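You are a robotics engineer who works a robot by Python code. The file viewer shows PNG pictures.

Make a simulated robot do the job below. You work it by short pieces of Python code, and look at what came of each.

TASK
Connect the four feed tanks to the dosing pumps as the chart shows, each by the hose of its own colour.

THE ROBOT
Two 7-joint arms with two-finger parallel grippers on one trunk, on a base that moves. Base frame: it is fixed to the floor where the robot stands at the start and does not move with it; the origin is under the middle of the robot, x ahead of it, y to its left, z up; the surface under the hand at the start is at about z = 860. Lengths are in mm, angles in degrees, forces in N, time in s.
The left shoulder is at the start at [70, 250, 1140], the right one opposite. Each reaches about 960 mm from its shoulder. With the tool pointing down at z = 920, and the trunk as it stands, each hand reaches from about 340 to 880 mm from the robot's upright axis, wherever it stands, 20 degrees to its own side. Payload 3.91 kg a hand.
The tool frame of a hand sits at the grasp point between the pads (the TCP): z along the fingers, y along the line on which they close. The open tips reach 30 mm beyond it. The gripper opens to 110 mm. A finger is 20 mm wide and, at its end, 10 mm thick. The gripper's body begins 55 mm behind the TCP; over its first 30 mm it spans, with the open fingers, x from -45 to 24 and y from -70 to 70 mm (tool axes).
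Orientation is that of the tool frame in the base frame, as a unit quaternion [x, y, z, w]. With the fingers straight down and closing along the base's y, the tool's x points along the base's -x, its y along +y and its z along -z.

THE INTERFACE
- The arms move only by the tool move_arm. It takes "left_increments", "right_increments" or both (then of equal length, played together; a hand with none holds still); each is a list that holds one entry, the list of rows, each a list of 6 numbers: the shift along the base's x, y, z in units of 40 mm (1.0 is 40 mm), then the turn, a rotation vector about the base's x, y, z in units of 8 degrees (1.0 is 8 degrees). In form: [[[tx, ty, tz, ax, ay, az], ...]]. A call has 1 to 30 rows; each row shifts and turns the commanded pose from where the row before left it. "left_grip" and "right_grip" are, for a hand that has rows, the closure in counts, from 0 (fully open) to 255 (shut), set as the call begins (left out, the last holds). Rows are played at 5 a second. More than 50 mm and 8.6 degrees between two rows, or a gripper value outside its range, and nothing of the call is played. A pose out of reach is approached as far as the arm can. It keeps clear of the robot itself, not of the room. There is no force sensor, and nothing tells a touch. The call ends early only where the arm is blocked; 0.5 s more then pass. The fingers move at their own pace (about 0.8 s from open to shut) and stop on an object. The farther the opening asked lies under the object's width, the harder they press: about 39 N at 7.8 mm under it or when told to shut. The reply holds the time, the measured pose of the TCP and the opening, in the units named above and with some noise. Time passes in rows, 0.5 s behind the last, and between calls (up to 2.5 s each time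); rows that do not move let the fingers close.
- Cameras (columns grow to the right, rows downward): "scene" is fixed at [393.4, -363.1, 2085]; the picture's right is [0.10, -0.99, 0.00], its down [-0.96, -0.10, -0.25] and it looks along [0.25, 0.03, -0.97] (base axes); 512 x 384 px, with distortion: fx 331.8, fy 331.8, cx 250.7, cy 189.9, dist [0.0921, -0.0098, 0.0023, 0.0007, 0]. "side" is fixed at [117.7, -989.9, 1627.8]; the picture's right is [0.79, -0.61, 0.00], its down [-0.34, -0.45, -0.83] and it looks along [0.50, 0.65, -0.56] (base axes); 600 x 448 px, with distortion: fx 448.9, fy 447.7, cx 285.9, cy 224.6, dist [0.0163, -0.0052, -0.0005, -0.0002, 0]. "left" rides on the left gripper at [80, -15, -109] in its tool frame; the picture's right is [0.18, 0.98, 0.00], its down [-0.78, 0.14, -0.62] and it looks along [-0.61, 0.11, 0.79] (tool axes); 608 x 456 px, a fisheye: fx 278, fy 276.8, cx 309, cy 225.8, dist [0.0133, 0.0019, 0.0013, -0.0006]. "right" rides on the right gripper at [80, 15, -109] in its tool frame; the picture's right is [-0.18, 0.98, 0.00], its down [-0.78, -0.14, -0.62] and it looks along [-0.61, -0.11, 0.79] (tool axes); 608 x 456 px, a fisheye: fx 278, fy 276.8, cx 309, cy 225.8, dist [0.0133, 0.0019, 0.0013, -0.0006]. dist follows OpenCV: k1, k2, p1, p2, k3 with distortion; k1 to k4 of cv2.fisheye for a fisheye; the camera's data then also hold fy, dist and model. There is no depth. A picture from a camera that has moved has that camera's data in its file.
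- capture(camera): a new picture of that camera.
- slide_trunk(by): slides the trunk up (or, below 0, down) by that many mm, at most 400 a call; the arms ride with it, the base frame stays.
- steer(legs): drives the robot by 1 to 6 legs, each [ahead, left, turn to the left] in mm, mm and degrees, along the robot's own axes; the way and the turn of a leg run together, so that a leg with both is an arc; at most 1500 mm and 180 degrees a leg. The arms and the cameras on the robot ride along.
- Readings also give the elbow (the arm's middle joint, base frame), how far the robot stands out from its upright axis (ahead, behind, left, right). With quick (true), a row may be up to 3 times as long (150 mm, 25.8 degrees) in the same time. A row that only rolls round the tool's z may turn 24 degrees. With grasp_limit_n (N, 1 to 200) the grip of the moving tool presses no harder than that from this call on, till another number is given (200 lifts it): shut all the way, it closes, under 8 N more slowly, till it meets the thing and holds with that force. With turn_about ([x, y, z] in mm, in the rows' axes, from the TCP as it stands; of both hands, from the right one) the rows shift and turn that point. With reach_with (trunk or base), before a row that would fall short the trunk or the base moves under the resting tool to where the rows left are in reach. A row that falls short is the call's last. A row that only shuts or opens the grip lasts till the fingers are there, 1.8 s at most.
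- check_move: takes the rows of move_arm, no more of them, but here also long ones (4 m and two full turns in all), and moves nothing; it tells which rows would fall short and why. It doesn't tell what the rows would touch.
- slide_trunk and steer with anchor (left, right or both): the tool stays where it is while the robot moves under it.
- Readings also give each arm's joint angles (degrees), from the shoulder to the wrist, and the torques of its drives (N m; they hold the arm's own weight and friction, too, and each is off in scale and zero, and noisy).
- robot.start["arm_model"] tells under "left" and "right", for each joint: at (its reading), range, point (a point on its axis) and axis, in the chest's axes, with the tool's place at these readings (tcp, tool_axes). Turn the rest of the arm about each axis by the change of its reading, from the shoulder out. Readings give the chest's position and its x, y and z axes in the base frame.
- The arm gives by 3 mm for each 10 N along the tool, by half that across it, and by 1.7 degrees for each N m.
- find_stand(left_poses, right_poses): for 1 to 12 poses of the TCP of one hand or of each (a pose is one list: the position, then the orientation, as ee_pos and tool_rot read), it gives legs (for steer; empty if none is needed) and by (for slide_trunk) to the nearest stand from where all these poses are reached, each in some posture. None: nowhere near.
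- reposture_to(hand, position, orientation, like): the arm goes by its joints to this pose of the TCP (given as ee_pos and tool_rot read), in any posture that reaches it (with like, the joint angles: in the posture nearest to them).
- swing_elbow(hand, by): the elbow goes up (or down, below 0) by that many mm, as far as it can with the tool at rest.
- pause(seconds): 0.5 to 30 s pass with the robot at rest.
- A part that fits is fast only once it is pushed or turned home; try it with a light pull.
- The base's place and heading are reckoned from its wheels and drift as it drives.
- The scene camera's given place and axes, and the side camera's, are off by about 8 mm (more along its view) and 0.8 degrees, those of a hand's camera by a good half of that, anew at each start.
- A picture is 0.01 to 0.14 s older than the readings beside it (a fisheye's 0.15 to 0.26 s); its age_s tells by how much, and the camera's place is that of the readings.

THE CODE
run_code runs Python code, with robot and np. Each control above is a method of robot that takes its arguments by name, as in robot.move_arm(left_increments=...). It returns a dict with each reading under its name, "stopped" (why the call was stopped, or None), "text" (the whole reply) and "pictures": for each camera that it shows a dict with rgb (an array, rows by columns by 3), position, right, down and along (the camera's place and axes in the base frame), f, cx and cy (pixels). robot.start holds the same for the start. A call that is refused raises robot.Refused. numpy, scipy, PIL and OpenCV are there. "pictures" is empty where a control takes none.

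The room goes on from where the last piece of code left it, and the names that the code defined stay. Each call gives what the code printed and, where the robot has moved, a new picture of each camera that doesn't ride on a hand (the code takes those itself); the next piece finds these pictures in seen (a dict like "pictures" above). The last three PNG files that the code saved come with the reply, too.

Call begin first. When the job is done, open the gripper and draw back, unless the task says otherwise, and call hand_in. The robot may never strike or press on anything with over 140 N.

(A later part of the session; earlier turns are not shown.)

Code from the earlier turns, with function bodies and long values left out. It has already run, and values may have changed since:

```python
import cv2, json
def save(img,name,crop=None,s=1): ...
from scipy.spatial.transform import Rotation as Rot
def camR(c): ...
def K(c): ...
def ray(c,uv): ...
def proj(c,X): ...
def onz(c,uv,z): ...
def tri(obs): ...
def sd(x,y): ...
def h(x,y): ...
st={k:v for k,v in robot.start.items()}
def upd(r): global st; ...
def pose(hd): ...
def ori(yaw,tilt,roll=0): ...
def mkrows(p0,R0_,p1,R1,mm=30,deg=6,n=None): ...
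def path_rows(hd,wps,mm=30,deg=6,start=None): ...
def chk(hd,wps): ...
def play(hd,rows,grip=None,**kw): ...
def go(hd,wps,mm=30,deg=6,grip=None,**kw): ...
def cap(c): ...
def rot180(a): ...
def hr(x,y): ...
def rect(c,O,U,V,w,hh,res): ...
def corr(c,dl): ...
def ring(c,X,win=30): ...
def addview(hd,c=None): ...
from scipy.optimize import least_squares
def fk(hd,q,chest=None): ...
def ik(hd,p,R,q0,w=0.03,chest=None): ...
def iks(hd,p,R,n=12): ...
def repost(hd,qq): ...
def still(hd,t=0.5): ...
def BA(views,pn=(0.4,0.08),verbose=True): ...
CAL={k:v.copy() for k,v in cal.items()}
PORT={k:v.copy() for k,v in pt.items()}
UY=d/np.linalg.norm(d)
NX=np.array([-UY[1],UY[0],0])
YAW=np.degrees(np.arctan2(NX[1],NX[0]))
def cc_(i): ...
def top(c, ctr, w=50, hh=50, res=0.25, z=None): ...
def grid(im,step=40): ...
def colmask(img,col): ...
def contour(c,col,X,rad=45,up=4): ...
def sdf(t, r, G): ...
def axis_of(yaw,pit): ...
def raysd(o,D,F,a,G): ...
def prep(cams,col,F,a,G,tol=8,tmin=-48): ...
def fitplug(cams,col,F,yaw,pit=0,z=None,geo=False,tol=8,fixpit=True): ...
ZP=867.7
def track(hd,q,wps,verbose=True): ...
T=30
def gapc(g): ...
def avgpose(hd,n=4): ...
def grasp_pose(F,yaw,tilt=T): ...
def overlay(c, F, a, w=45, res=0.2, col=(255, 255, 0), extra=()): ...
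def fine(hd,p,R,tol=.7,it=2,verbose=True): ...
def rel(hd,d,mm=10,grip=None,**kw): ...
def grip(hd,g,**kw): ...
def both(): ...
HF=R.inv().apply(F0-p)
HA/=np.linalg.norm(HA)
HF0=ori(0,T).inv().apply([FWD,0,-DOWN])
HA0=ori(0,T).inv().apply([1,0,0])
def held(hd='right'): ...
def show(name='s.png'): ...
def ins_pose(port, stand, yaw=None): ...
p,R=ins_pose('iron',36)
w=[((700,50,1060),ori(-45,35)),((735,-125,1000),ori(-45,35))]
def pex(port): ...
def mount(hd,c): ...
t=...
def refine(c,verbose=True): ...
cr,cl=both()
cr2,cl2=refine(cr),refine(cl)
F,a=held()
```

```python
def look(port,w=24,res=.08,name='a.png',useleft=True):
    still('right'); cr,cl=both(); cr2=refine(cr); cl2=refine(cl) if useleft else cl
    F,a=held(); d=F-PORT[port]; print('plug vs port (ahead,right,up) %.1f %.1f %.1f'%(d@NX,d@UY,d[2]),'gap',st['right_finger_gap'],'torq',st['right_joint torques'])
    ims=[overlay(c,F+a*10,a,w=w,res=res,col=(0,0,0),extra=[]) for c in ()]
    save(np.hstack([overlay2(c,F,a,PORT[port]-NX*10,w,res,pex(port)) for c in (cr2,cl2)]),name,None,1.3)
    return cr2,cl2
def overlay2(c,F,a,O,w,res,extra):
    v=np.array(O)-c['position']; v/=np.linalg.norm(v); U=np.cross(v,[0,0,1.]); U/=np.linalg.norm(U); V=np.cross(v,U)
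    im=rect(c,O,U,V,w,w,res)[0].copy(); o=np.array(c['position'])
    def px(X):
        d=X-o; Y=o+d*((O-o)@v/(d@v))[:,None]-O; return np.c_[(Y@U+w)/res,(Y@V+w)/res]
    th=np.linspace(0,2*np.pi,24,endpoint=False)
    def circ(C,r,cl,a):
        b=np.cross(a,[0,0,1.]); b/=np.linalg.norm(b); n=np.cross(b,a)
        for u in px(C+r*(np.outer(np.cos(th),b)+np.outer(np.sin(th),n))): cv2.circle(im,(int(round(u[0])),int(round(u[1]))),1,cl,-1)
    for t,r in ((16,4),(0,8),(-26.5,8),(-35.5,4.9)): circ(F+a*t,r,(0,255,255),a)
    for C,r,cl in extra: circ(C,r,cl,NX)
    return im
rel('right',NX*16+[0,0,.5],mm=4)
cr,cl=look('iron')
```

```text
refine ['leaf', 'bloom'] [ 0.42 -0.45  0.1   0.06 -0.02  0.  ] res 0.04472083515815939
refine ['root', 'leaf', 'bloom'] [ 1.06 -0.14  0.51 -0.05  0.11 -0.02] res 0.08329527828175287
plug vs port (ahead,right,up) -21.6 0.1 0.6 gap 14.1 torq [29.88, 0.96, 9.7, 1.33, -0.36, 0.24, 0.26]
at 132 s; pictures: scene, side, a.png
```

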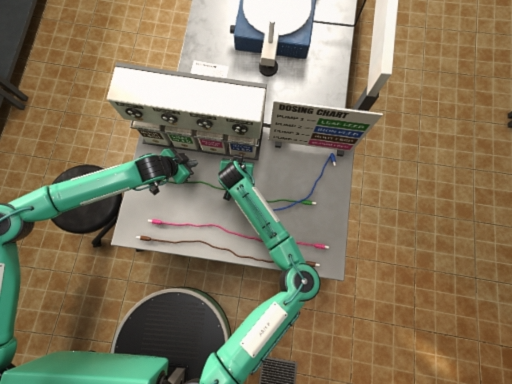

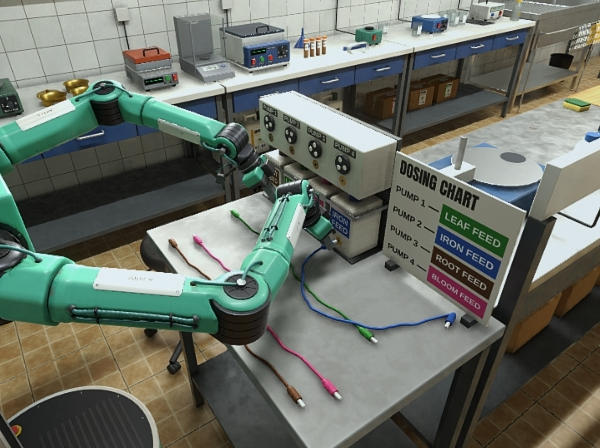

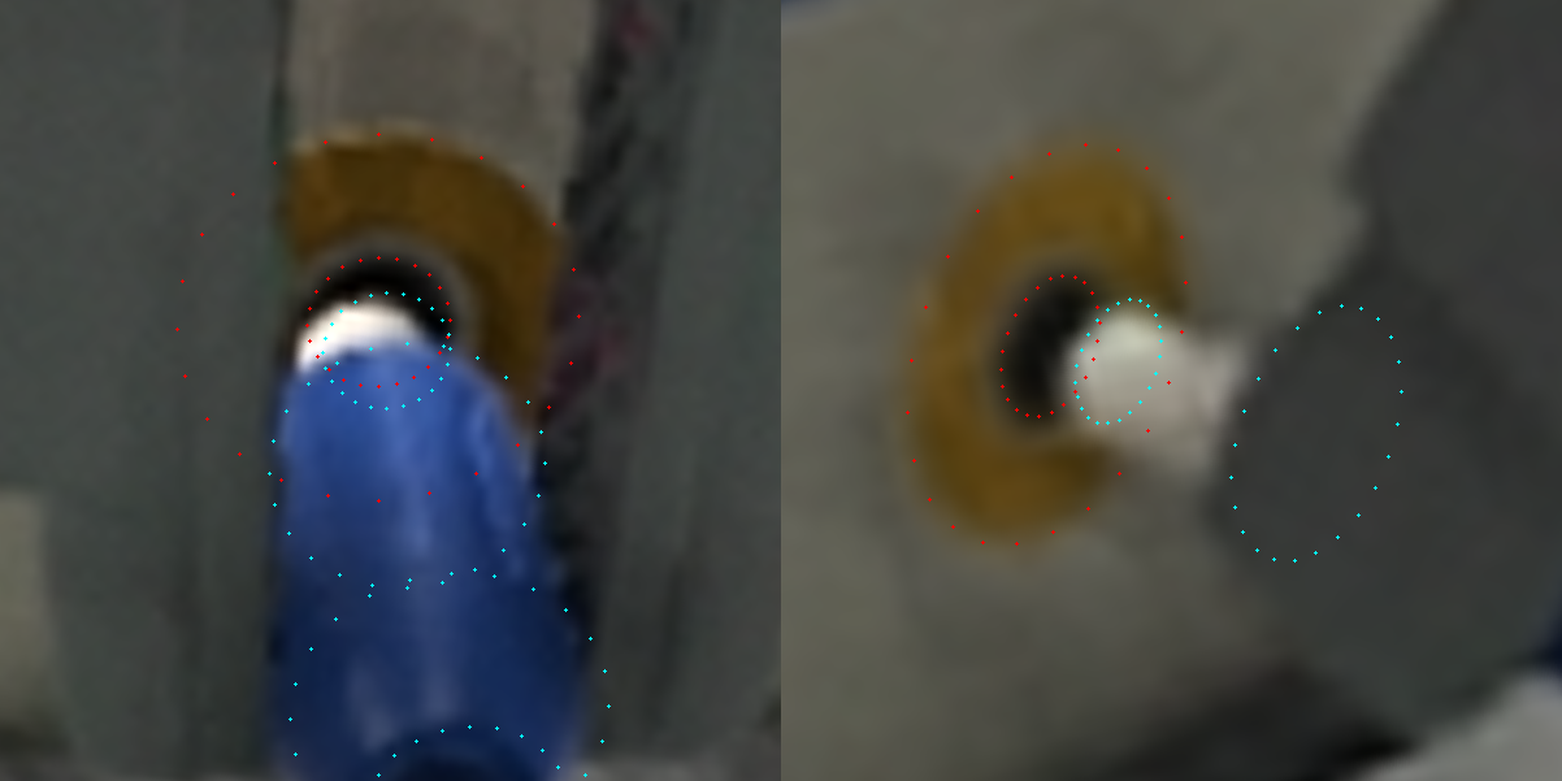

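```python
def jac(hd):
    q=np.array(st[hd+'_joint angles']); p,R,_=fk(hd,q); J=np.zeros((3,7))
    for i in range(7):
        d=np.zeros(7); d[i]=.1; J[:,i]=(fk(hd,q+d)[0]-p)/np.radians(.1)/1000
    return J
def push(port,steps,d=None):
    t0=np.array(st['right_joint torques']); J=jac('right'); tot=0
    for s in steps:
        r=rel('right',NX*s,mm=2); tot+=s
        F,a=held(); dd=F-PORT[port]; f=np.linalg.lstsq(J.T,np.array(st['right_joint torques'])-t0,rcond=None)[0]
        print('cmd %.1f  plug %.1f %.1f %.1f  force %.0f %.0f %.0f gap %.1f'%(tot,dd@NX,dd@UY,dd[2],f@NX,f@UY,f[2],st['right_finger_gap']))
        if r['stopped'] or abs(f@NX)>45: break
rel('right',UY*1.2+NX*2)
push('iron',[3,3,3,3])
cr,cl=look('iron')
```

```text
cmd 3.0  plug -15.3 1.1 -1.2  force -1 0 2 gap 14.1
cmd 6.0  plug -12.7 -0.7 0.4  force -0 1 3 gap 14.1
cmd 9.0  plug -10.9 0.9 0.6  force 4 1 1 gap 14.1
cmd 12.0  plug -7.9 1.4 0.9  force 3 2 2 gap 14.1
refine ['leaf', 'bloom'] [-1.22 -0.51  0.46  0.07 -0.16 -0.03] res 0.06512060258955898
refine ['root', 'leaf', 'bloom'] [ 1.07 -0.15  0.48 -0.05  0.11 -0.02] res 0.0910333008945372
plug vs port (ahead,right,up) -7.9 1.4 0.8 gap 14.1 torq [31.62, 2.21, 10.29, -0.03, -0.95, 0.46, 0.3]
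at 135 s; pictures: scene, side, a.png
```

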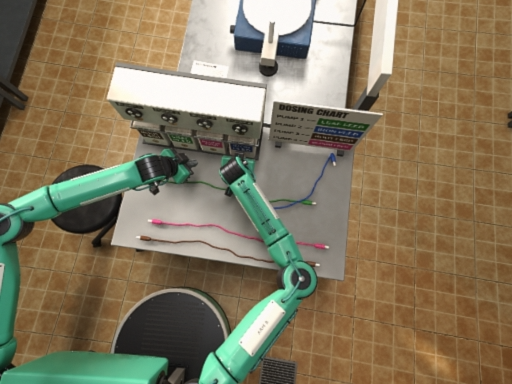

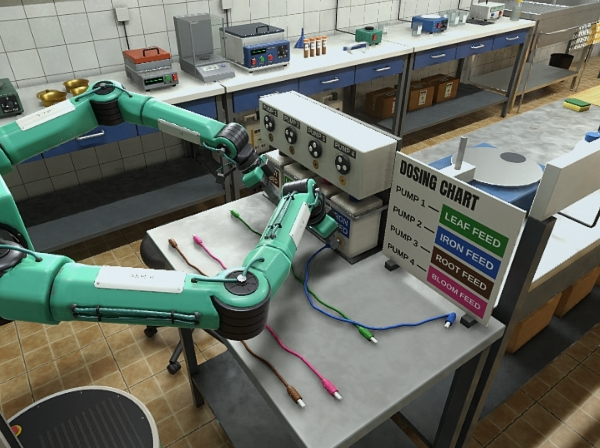

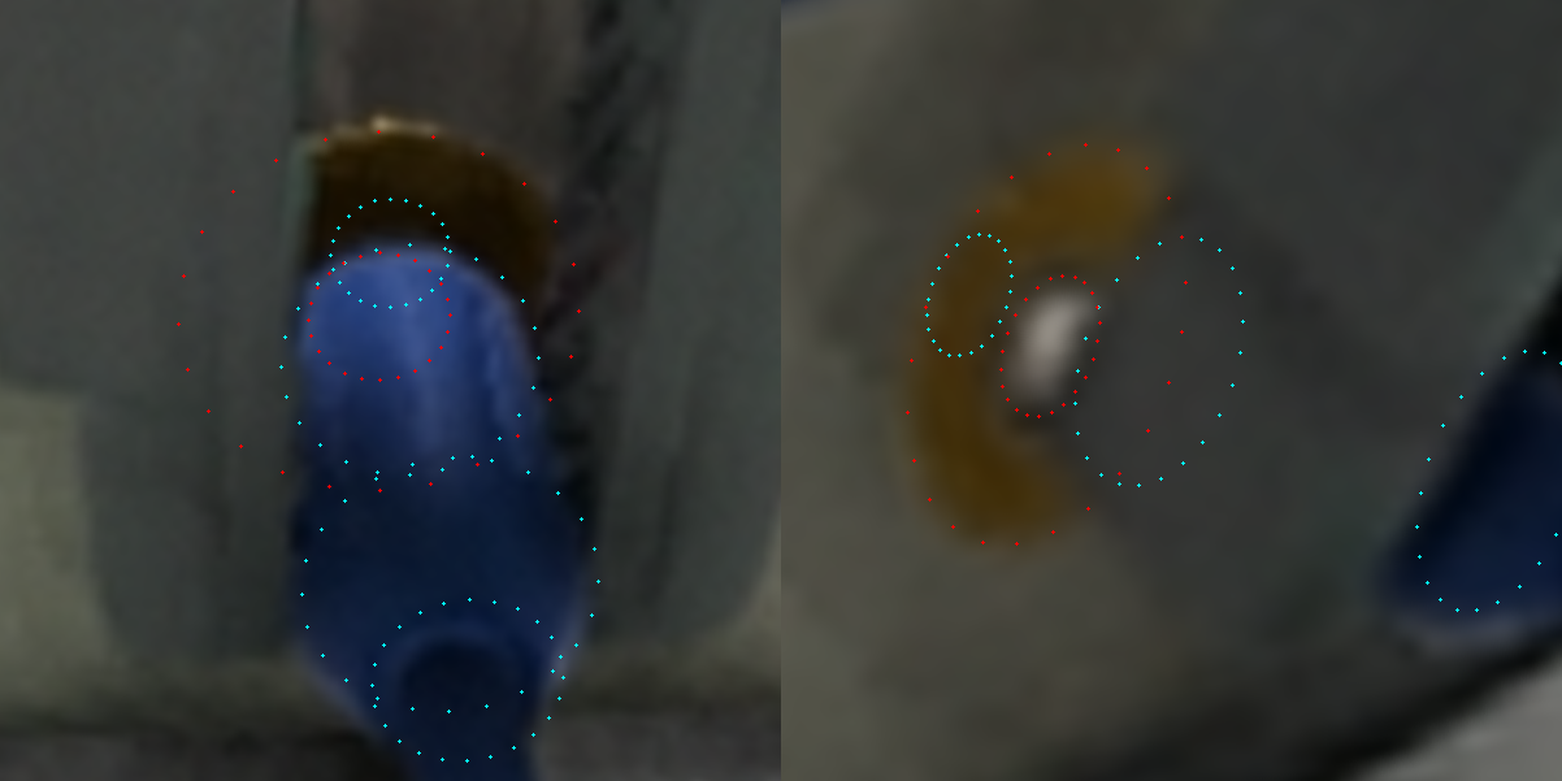

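```python
push('iron',[2,2,2,2,2,1.5])
cr,cl=look('iron')
```

```text
cmd 2.0  plug -6.3 0.5 0.9  force 2 -0 1 gap 14.1
cmd 4.0  plug -6.1 1.1 -0.0  force 5 -0 0 gap 14.1
cmd 6.0  plug -4.7 0.6 1.0  force 9 -0 -1 gap 14.1
cmd 8.0  plug -0.8 0.1 -0.6  force 5 -1 -1 gap 14.1
cmd 10.0  plug -0.6 1.4 0.5  force 8 -2 -1 gap 14.1
cmd 11.5  plug -0.6 1.4 0.5  force 13 -3 -3 gap 14.1
refine ['leaf', 'bloom'] [-0.71 -0.14  0.28  0.02 -0.09 -0.  ] res 0.03807949274892053
refine ['root', 'leaf', 'bloom'] [ 1.34 -0.62  0.67 -0.    0.18 -0.1 ] res 0.10201382653076507
plug vs port (ahead,right,up) -0.6 1.4 0.5 gap 14.1 torq [32.15, 0.65, 10.33, -1.61, -1.68, 2.02, 0.16]
at 139 s; pictures: scene, side, a.png
```

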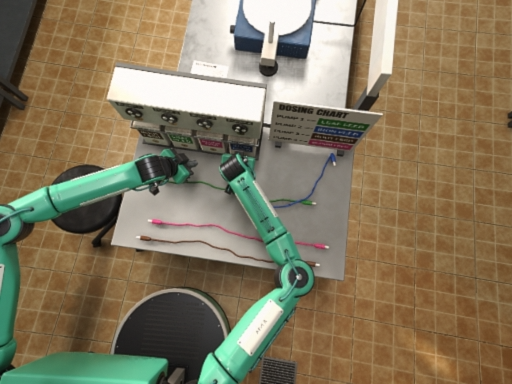

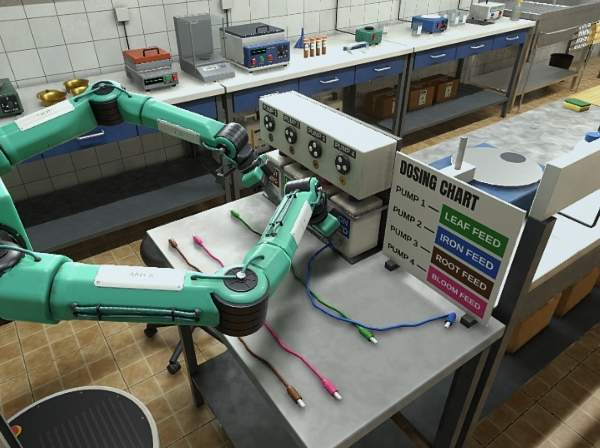

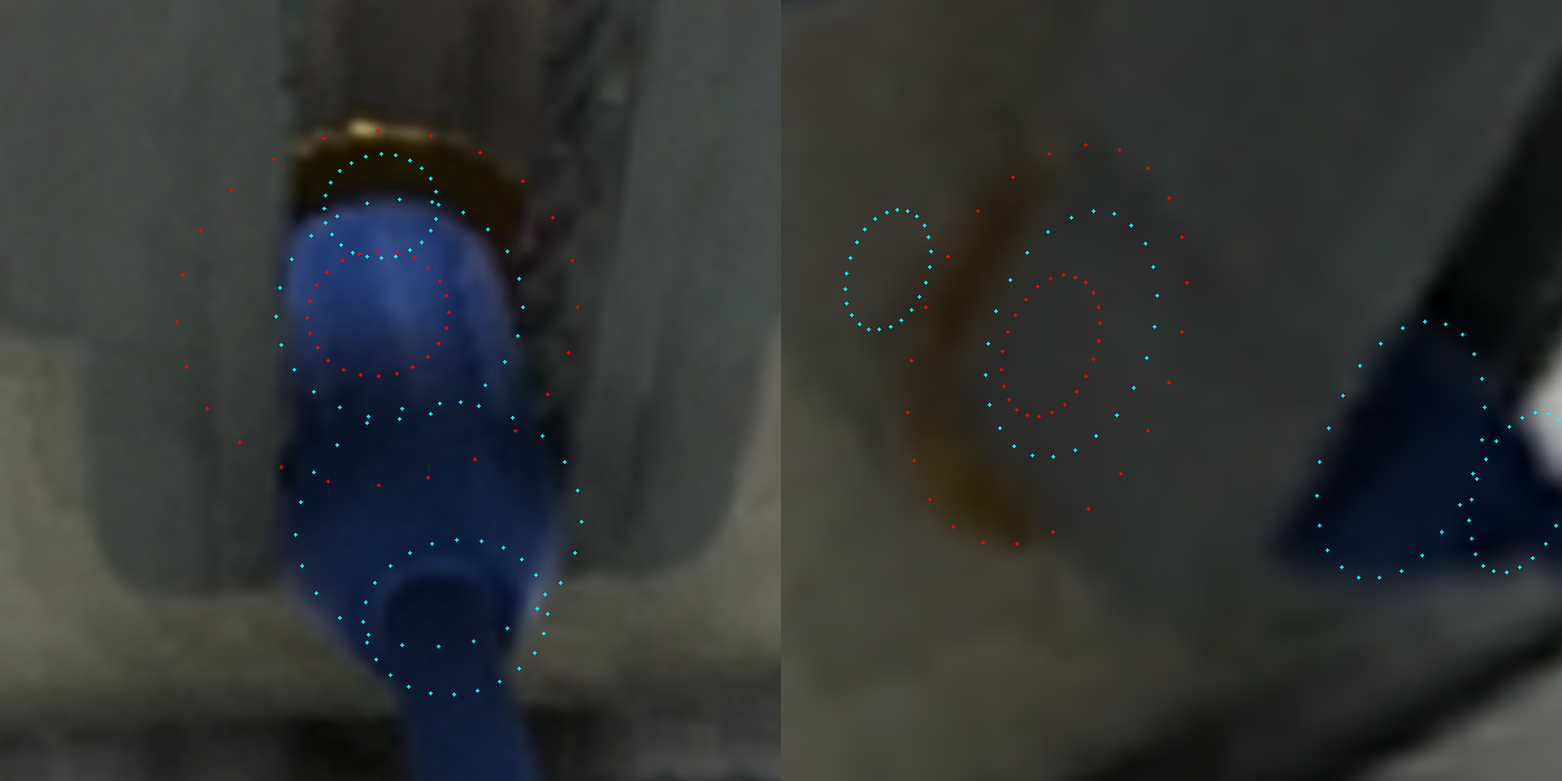

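```python
push('iron',[2,-3,-3,-1.5,-1,-1])
```

```text
cmd 2.0  plug -0.6 1.3 0.5  force 5 -1 1 gap 14.1
cmd -1.0  plug -0.6 1.3 0.4  force -2 0 2 gap 14.1
cmd -4.0  plug -0.6 1.3 0.4  force -11 0 1 gap 14.1
cmd -5.5  plug 0.2 -0.6 -0.7  force -19 2 3 gap 14.1
cmd -6.5  plug 0.3 -0.5 -0.6  force -23 1 3 gap 14.1
cmd -7.5  plug 0.3 -0.5 -0.6  force -21 1 3 gap 14.1
at 142 s; pictures: scene, side
```

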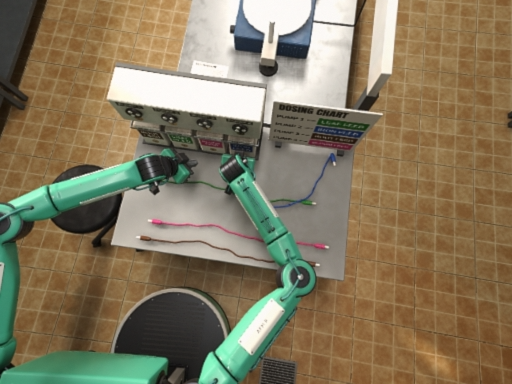

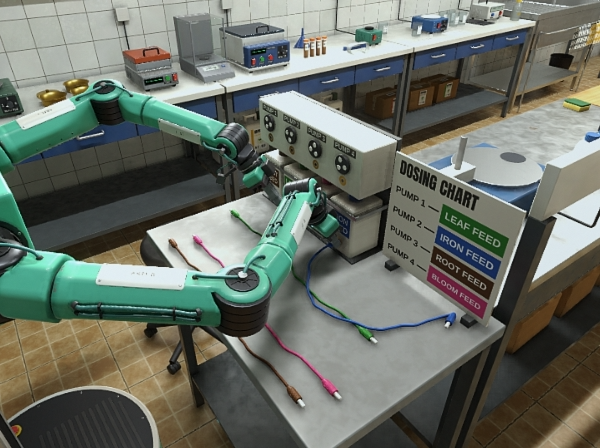

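```python
def release(port,back=5):
    rel('right',NX*back,mm=2.5); grip('right',gapc(32))
    rel('right',-NX*15+[0,0,30],mm=8); rel('right',-NX*25+[0,0,25],mm=15); still('right')
    cr,cl=both(); cr,cl=refine(cr),refine(cl)
    save(np.hstack([overlay2(c,PORT[port],NX,PORT[port]-NX*14,32,.1,pex(port)) for c in (cr,cl)]),'a.png',None,1.2)
    return cr,cl
cr,cl=release('iron'); show()
```

```text
gap 32.4
refine ['leaf', 'bloom'] [ 0.29 -0.32  0.23  0.03 -0.05  0.01] res 0.06269375595388738
refine ['root', 'leaf', 'bloom'] [ 0.27 -0.42  0.18  0.03  0.07 -0.09] res 0.03375636966001139
at 146 s; pictures: scene, side, a.png, s.png
```

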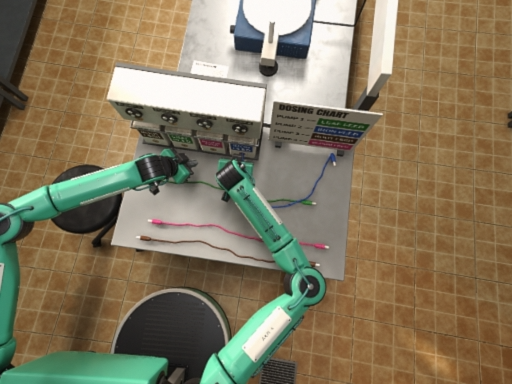

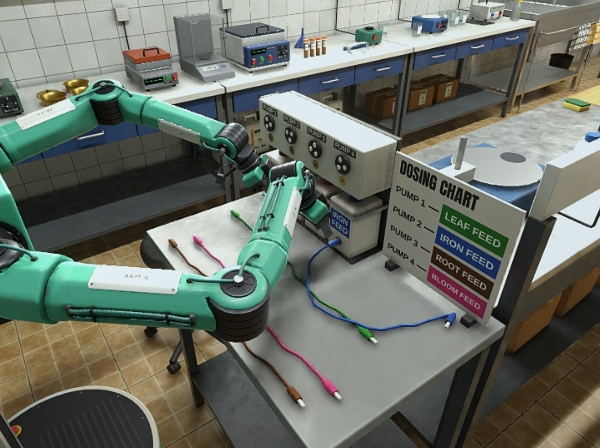

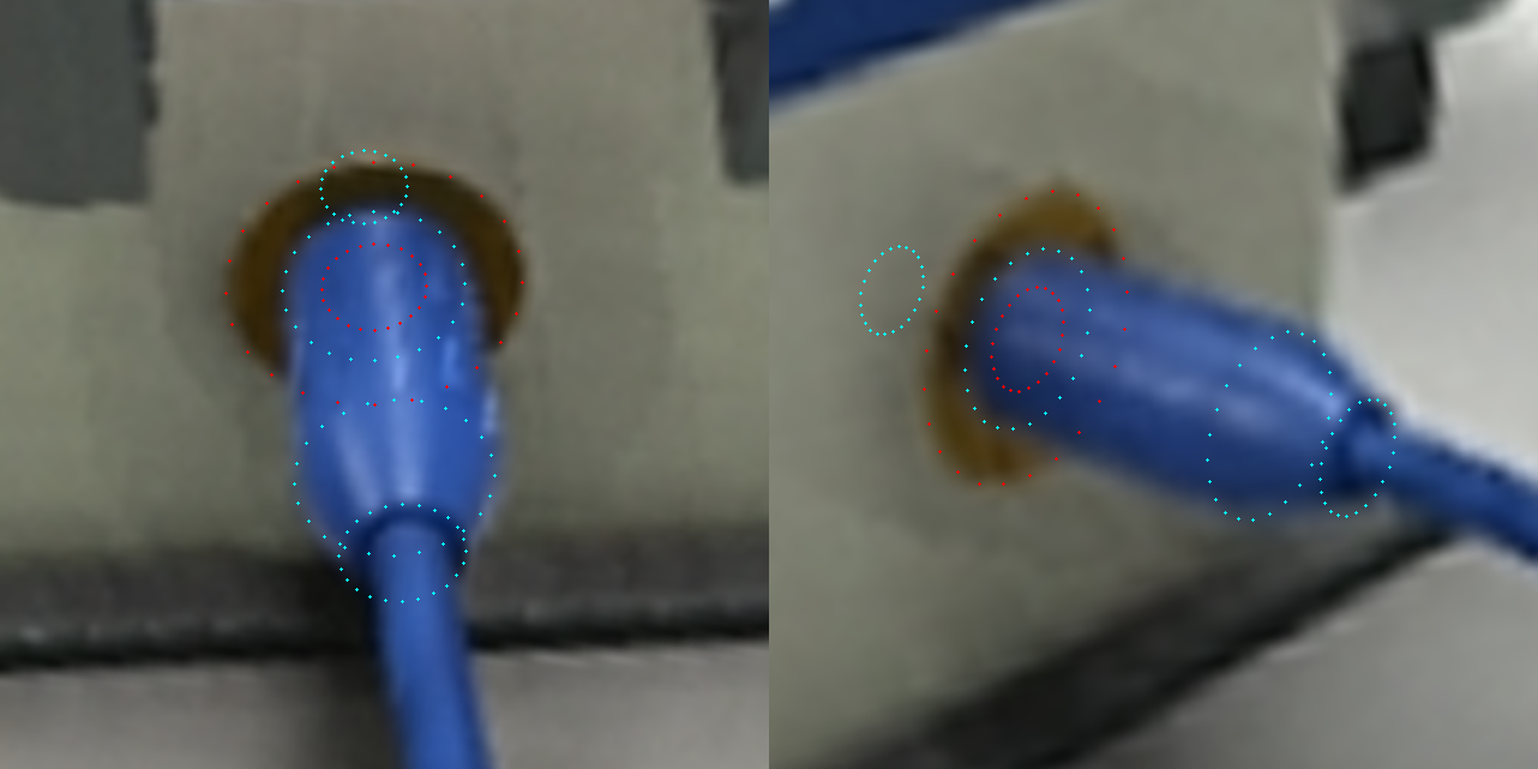

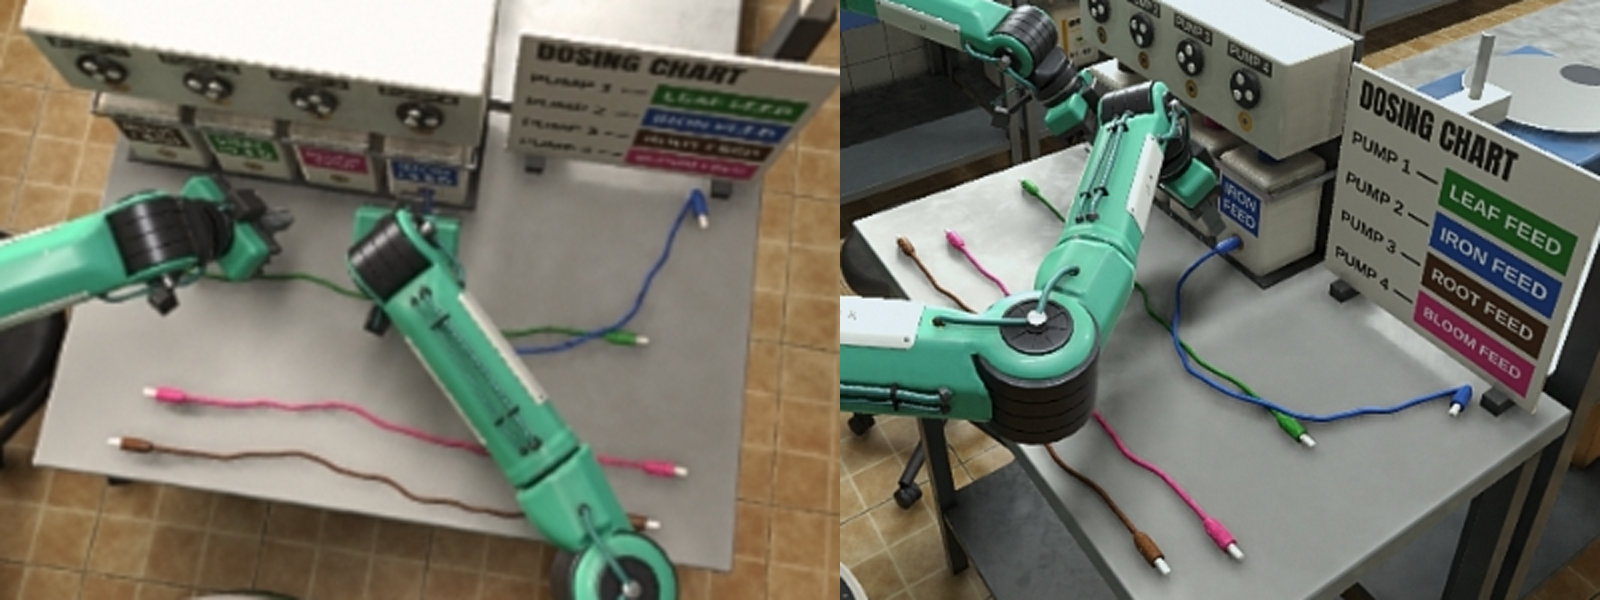

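```python
def hover(col,F,yaw,via=(),hgt=60,tol=8):
    global FP,YP
    p,R=grasp_pose(F,yaw); w=list(via)+[(p+[0,0,hgt],R)]
    t=chk('right',w)
    if 'every' not in t: print(t); return
    r=go('right',w,grip=gapc(30)); still('right'); cr,cl=both()
    x,e,n=fitplug([cr],col,np.array(F,float),yaw,z=ZP,tol=tol); print(x[:5],e,n,st['right_joint angles'])
    FP,YP=x[:3].copy(),x[3]
    save(np.hstack([overlay(c,FP,axis_of(YP,0)) for c in (cr,cl)]),'a.png',None,1.5)
    save(np.hstack([rot180(cr['rgb']),rot180(cl['rgb'])]),'b.png',None,1.4)
go('left',[((680,50,1080),ori(-45,35)),((600,270,1120),ori(-45,30))])
hover('green',(705,64.3,ZP),85.5,via=[((700,-250,1050),ori(10,T)),((680,-50,1020),ori(70,T))])
```

```text
left at [ 611.4  234.7 1110.5] err [ 11.4 -35.3  -9.5] rot err [-0.6  -0.59  0.38] gap 0.0
right at [703.6  38.3 953.7] err [0.8  1.91 1.7 ] rot err [ 0.19 -0.17  0.09] gap 30.6
[705.38  64.24 867.7   85.71   0.  ] 0.21329009453317305 [138] [79.8, 15.8, -75.7, 71.0, 93.2, -72.0, -34.1]
at 155 s; pictures: scene, side, a.png, b.png
```

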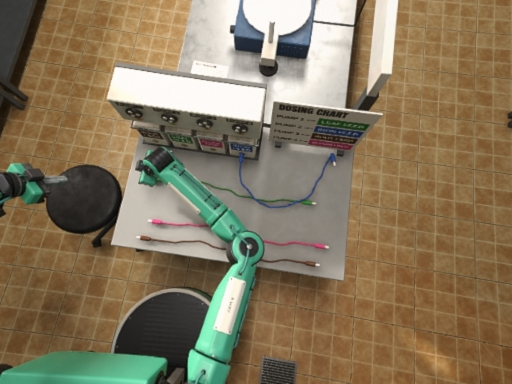

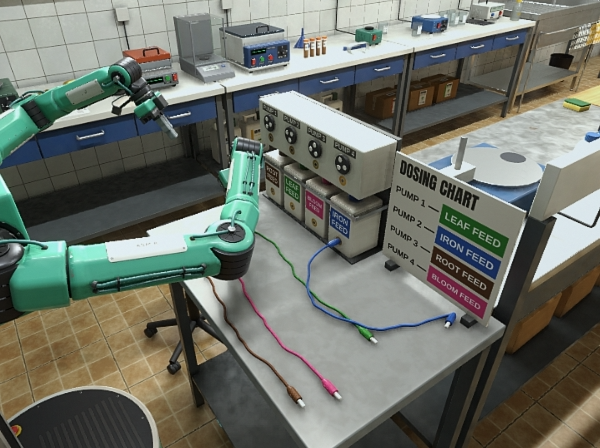

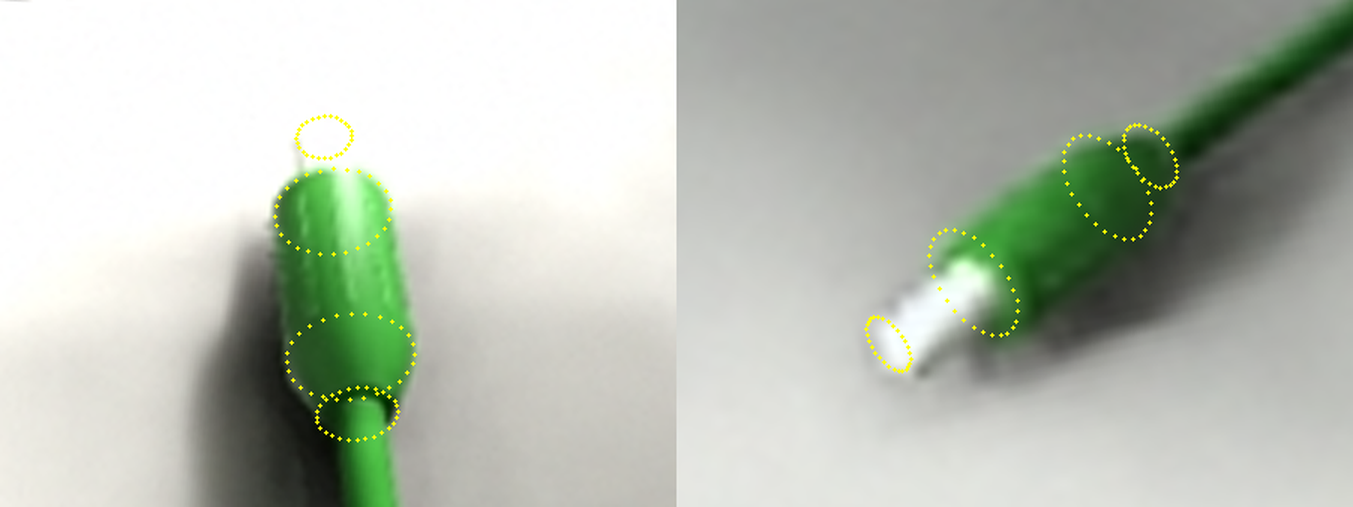

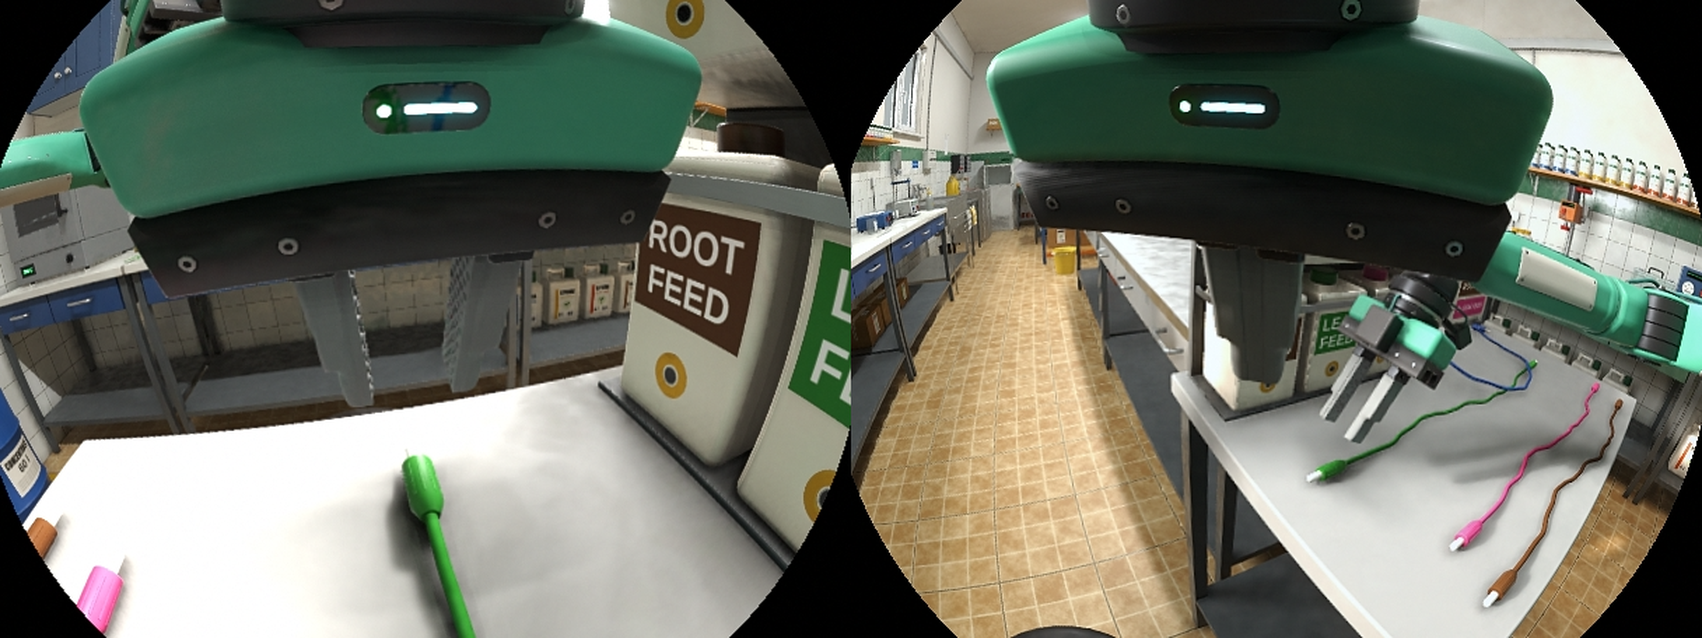

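```python
print(st['left_joint angles'])
def grab(lift=40):
    global HF,HA
    p,R=grasp_pose(FP,YP)
    go('right',[(p+[0,0,15],R)],mm=12); a,A=fine('right',p+[0,0,15],R,tol=1,it=1)
    rel('right',(p-a)*[.6,.6,1]+[0,0,.8],mm=5); a,A=fine('right',p,R,tol=1,it=2)
    grip('right',255); p,R=pose('right')
    HF=(R.inv().apply(FP-p)+R.inv().apply(FP-a)+HF0)/3; HF[1]=0.5; HA=HA0.copy(); print('HF',HF)
    rel('right',(0,0,lift),mm=10); still('right'); print('gap',st['right_finger_gap'])
    cr,cl=both(); F,a=held()
    save(np.hstack([overlay(c,F,a) for c in (cr,cl)]),'a.png',None,1.5)
grab()
```

```text
[86.5, 54.5, -64.5, 107.4, -89.6, 81.4, -171.9]
right at [704.4  34.2 907. ] err [ 1.11 -2.12  0.  ] rot err [ 0.01 -0.14 -0.2 ] gap 30.6
  fine right [702.2  36.6 906.1] left over [ 1.09 -0.28  0.9 ] [-0.1   0.04 -0.33] it 1
  fine right [704.5  37.1 892.5] left over [-1.21 -0.78 -0.5 ] [-0.02 -0.02  0.16] it 2
gap 14.3
HF [-11.57   0.5   35.01]
gap 14.3
at 164 s; pictures: scene, side, a.png
```

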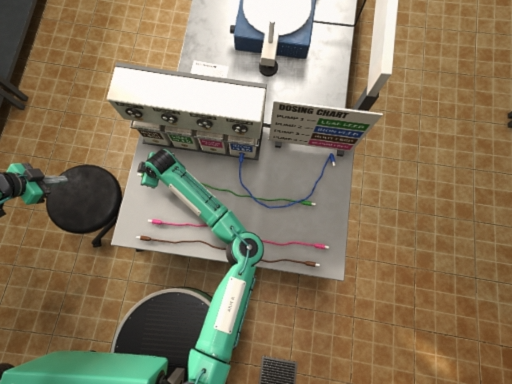

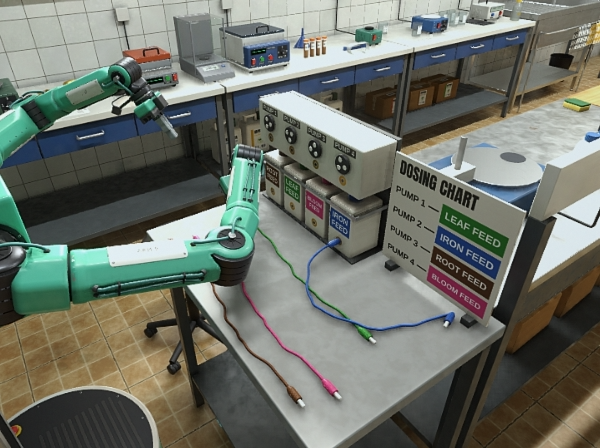

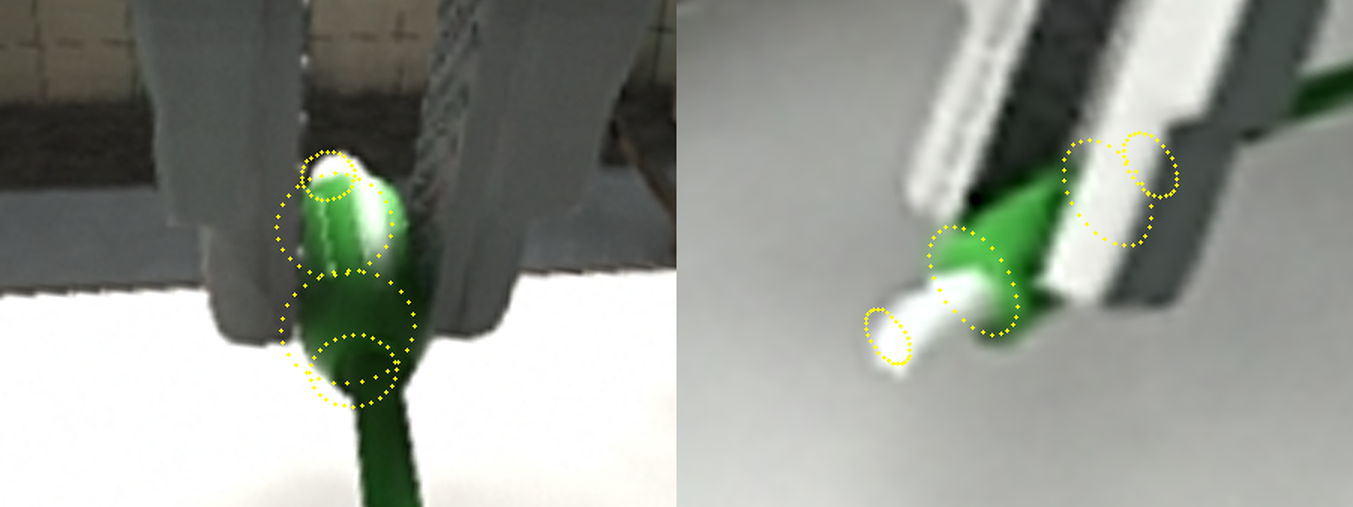

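```python
MT=np.array([80.,15,-109]); ax=np.array([-80.,-15,109+0])
al=np.array([-0.61,-0.11,0.79]); rt=np.array([-0.18,0.98,0.]); 
ms=[mount('right',cap('right'))]
c0=robot.start['pictures']['right']; R_=Rot.from_quat(robot.start['right_tool_rot']); ms.append((R_.inv().apply(c0['position']-np.array(robot.start['right_ee_pos'])),R_.inv()*Rot.from_matrix(camR(c0))))
ms.append((np.array([80.06,15.95,-108.69]),Rot.from_rotvec(np.radians([-27.6,-32.93,96.1]))))
for t,Rm in ms: print(t,np.degrees(Rm.as_rotvec()),Rm.as_matrix()[:,2].round(4))
MR=Rot.concatenate([m[1] for m in ms]).mean()
def toolfromcam(c):
    dl=CAL['right']; Rg=camR(c)@Rot.from_rotvec(np.radians(dl[3:])).as_matrix().T; pg=np.array(c['position'])-Rg@dl[:3]
    Rt=Rot.from_matrix(Rg)*MR.inv(); return pg-Rt.apply(MT),Rt
def heldc(c):
    p,R=toolfromcam(c); return p+R.apply(HF),R.apply(HA)
def look(port,w=24,res=.08,name='a.png',useleft=True):
    global DD
    still('right'); cr,cl=both(); cr2=refine(cr); cl2=refine(cl) if useleft else cl
    F,a=held(); d=F-PORT[port]; print('by readings (ahead,right,up) %.1f %.1f %.1f'%(d@NX,d@UY,d[2]),'gap',st['right_finger_gap'])
    F,a=heldc(cr2); d=F+16*a-PORT[port]; DD=np.array([d@NX,d@UY,d[2]]); print('TIP by camera (ahead,right,up)',DD,'axis right/up deg',np.degrees([a@UY,a[2]]))
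    save(np.hstack([overlay2(c,F,a,PORT[port]-NX*10,w,res,pex(port)) for c in (cr2,cl2)]),name,None,1.3)
    return cr2,cl2
HF[1]=0
p,R=ins_pose('leaf',60)
w=[((700,30,1000),ori(80,T)),((715,-30,1000),ori(35,T)),(p+[-5,0,50],R)]
print(chk('right',w))
go('right',w,mm=20,deg=5); still('right'); show()
```

```text
[  80.27   13.2  -108.16] [-27.73 -33.01  96.05] [-0.61 -0.11  0.79]
[  80.65   14.76 -108.91] [-27.59 -33.15  95.96] [-0.61 -0.11  0.79]
[  80.06   15.95 -108.69] [-27.6  -32.93  96.1 ] [-0.6  -0.11  0.79]
every row is in reach
right at [747.2 -65.1 975.9] err [ 1.32  0.47 -0.64] rot err [0.11 0.09 0.51] gap 14.4
at 169 s; pictures: scene, side, s.png
```

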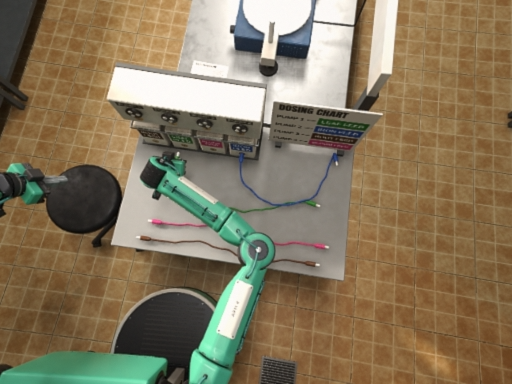

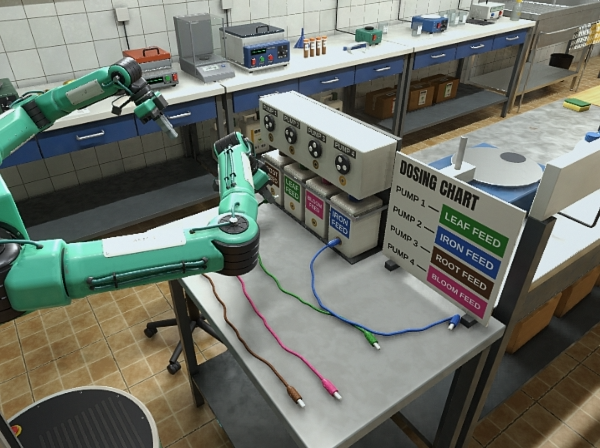

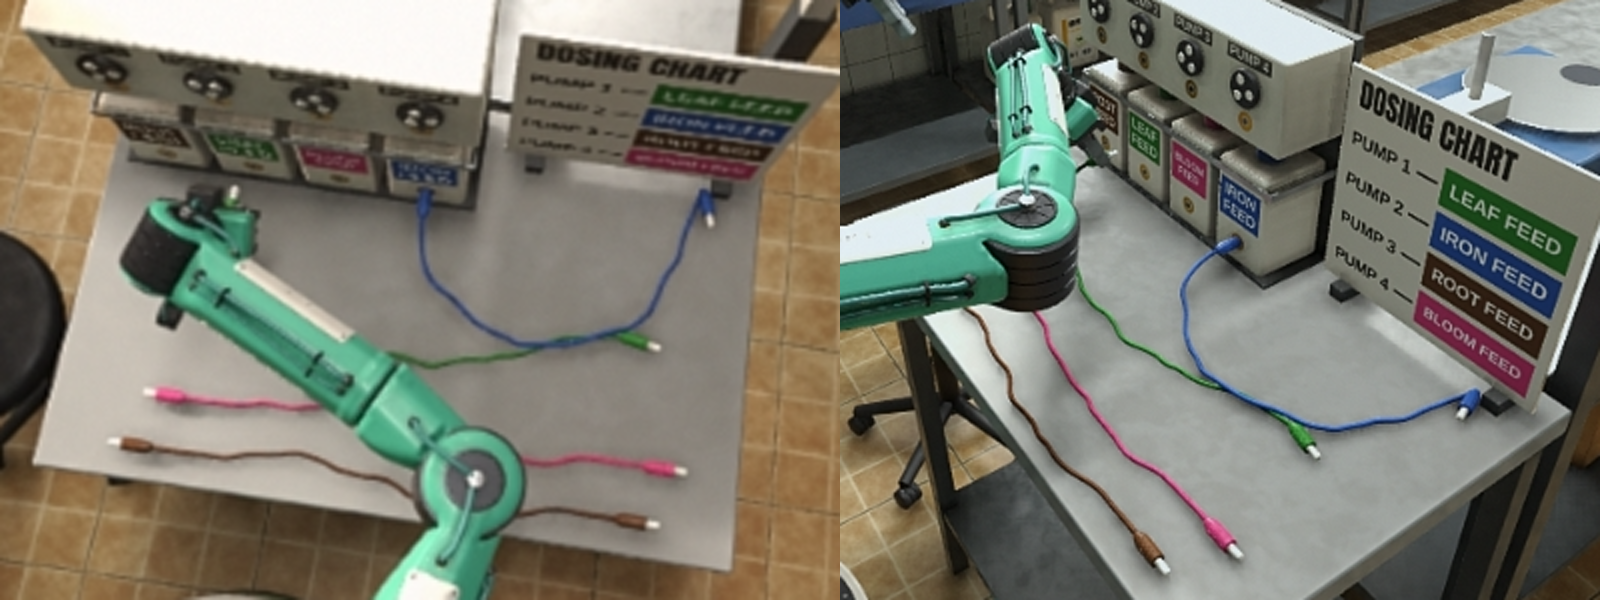

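```python
def sidecam(port,off=(-90,195,100),yaw=-38,via=()):
    w=list(via)+[(PORT[port]+np.array(off),ori(yaw,35))]
    t=chk('left',w)
    if 'every' in t: go('left',w)
    else: print(t)
def approach(port,stand=26):
    p,R=ins_pose(port,stand)
    go('right',[(p-NX*15,R)],mm=15); a,A=pose('right'); play('right',mkrows(a,A,p,R,mm=5))
approach('leaf'); sidecam('leaf')
cr,cl=look('leaf')
```

```text
right at [768.9 -66.9 926.6] err [-0.94 -0.15  0.06] rot err [-0.   -0.27  0.01] gap 14.3
left at [ 746.9  120.3 1002.7] err [-1.33 -3.69  0.7 ] rot err [-0.1  -0.07 -0.21] gap 0.0
refine ['root', 'bloom', 'p4'] [-1.22  0.24  0.23  0.04 -0.04  0.04] res 0.08381733002229907
refine ['root', 'leaf'] [ 0.7   0.78 -0.25 -0.14  0.05  0.1 ] res 0.11458146064586572
by readings (ahead,right,up) -24.8 1.0 0.5 gap 14.3
TIP by camera (ahead,right,up) [-9.43  0.9  -0.21] axis right/up deg [ 0.16 -0.32]
at 174 s; pictures: scene, side, a.png
```

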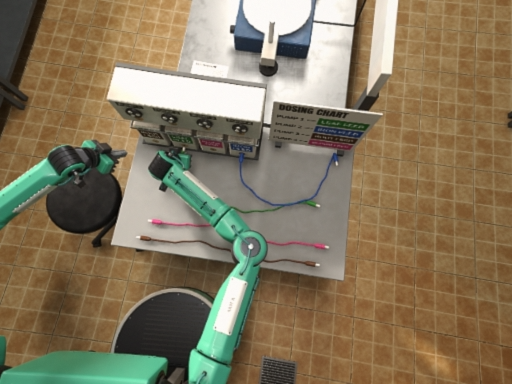

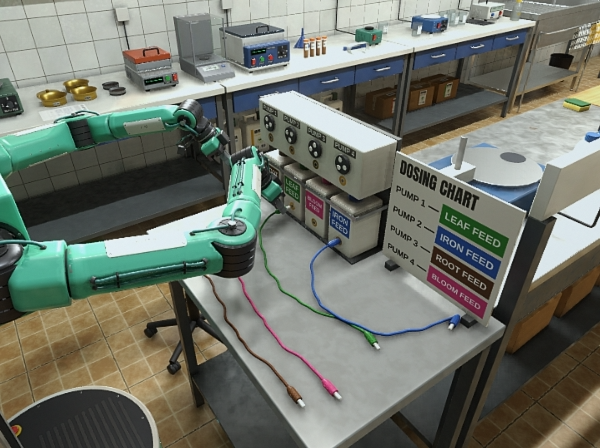

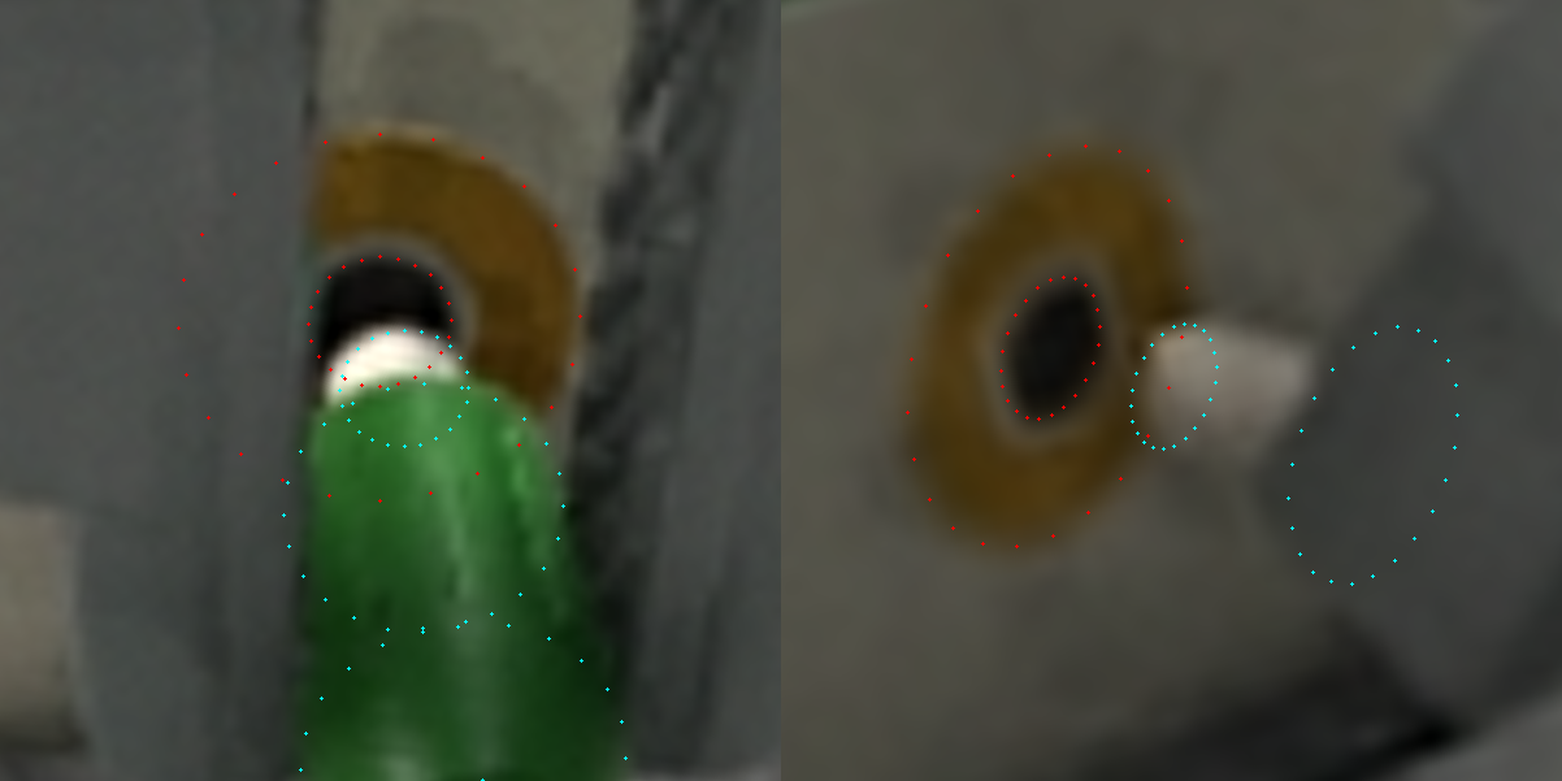

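```python
def insert(port,ahead,dr=0,du=0,over=4.5):
    # ahead: the tip's place along the axis now (below 0: before the face)
    rel('right',NX*(-ahead-3)+UY*dr+[0,0,du],mm=3)
    t0=np.array(st['right_joint torques']); J=jac('right'); tot=-19
    for s in [3,3,3,3,2.5,2.5,2,2,over-2]:
        r=rel('right',NX*s,mm=2); tot+=s
        F,a=held(); dd=F-PORT[port]; f=np.linalg.lstsq(J.T,np.array(st['right_joint torques'])-t0,rcond=None)[0]
        print('cmd %.1f  plug %.1f %.1f %.1f  force %.0f %.0f %.0f gap %.1f'%(tot,dd@NX,dd@UY,dd[2],f@NX,f@UY,f[2],st['right_finger_gap']))
        if r['stopped'] or abs(f@NX)>35 or (abs(f@NX)>14 and dd@NX<-9): print('halted'); break
    return look(port)
cr,cl=insert('leaf',DD[0],-.3,0)
```

```text
cmd -16.0  plug -17.5 0.9 -0.2  force -1 0 1 gap 14.3
cmd -13.0  plug -13.4 0.1 -0.1  force -1 -1 3 gap 14.3
cmd -10.0  plug -10.6 1.0 -0.0  force 4 -1 3 gap 14.3
cmd -7.0  plug -8.9 0.4 -0.1  force 4 -1 3 gap 14.3
cmd -4.5  plug -5.5 1.7 -0.7  force 5 -2 1 gap 14.3
cmd -2.0  plug -5.7 0.8 0.3  force 7 -0 1 gap 14.3
cmd 0.0  plug -4.7 0.2 1.0  force 9 -1 2 gap 14.3
cmd 2.0  plug -2.6 0.6 0.4  force 10 -1 2 gap 14.3
cmd 4.5  plug 0.7 0.7 0.2  force 11 -2 4 gap 14.3
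refine ['root', 'bloom'] [-0.31  0.1  -0.41 -0.01 -0.06  0.04] res 0.020850570368679655
refine ['root', 'bloom'] [ 0.39  0.61 -0.22 -0.15 -0.01 -0.02] res 0.054703174398014205
by readings (ahead,right,up) 0.7 0.7 0.2 gap 14.3
TIP by camera (ahead,right,up) [16.24  0.56 -1.  ] axis right/up deg [ 0.25 -1.01]
at 181 s; pictures: scene, side, a.png
```

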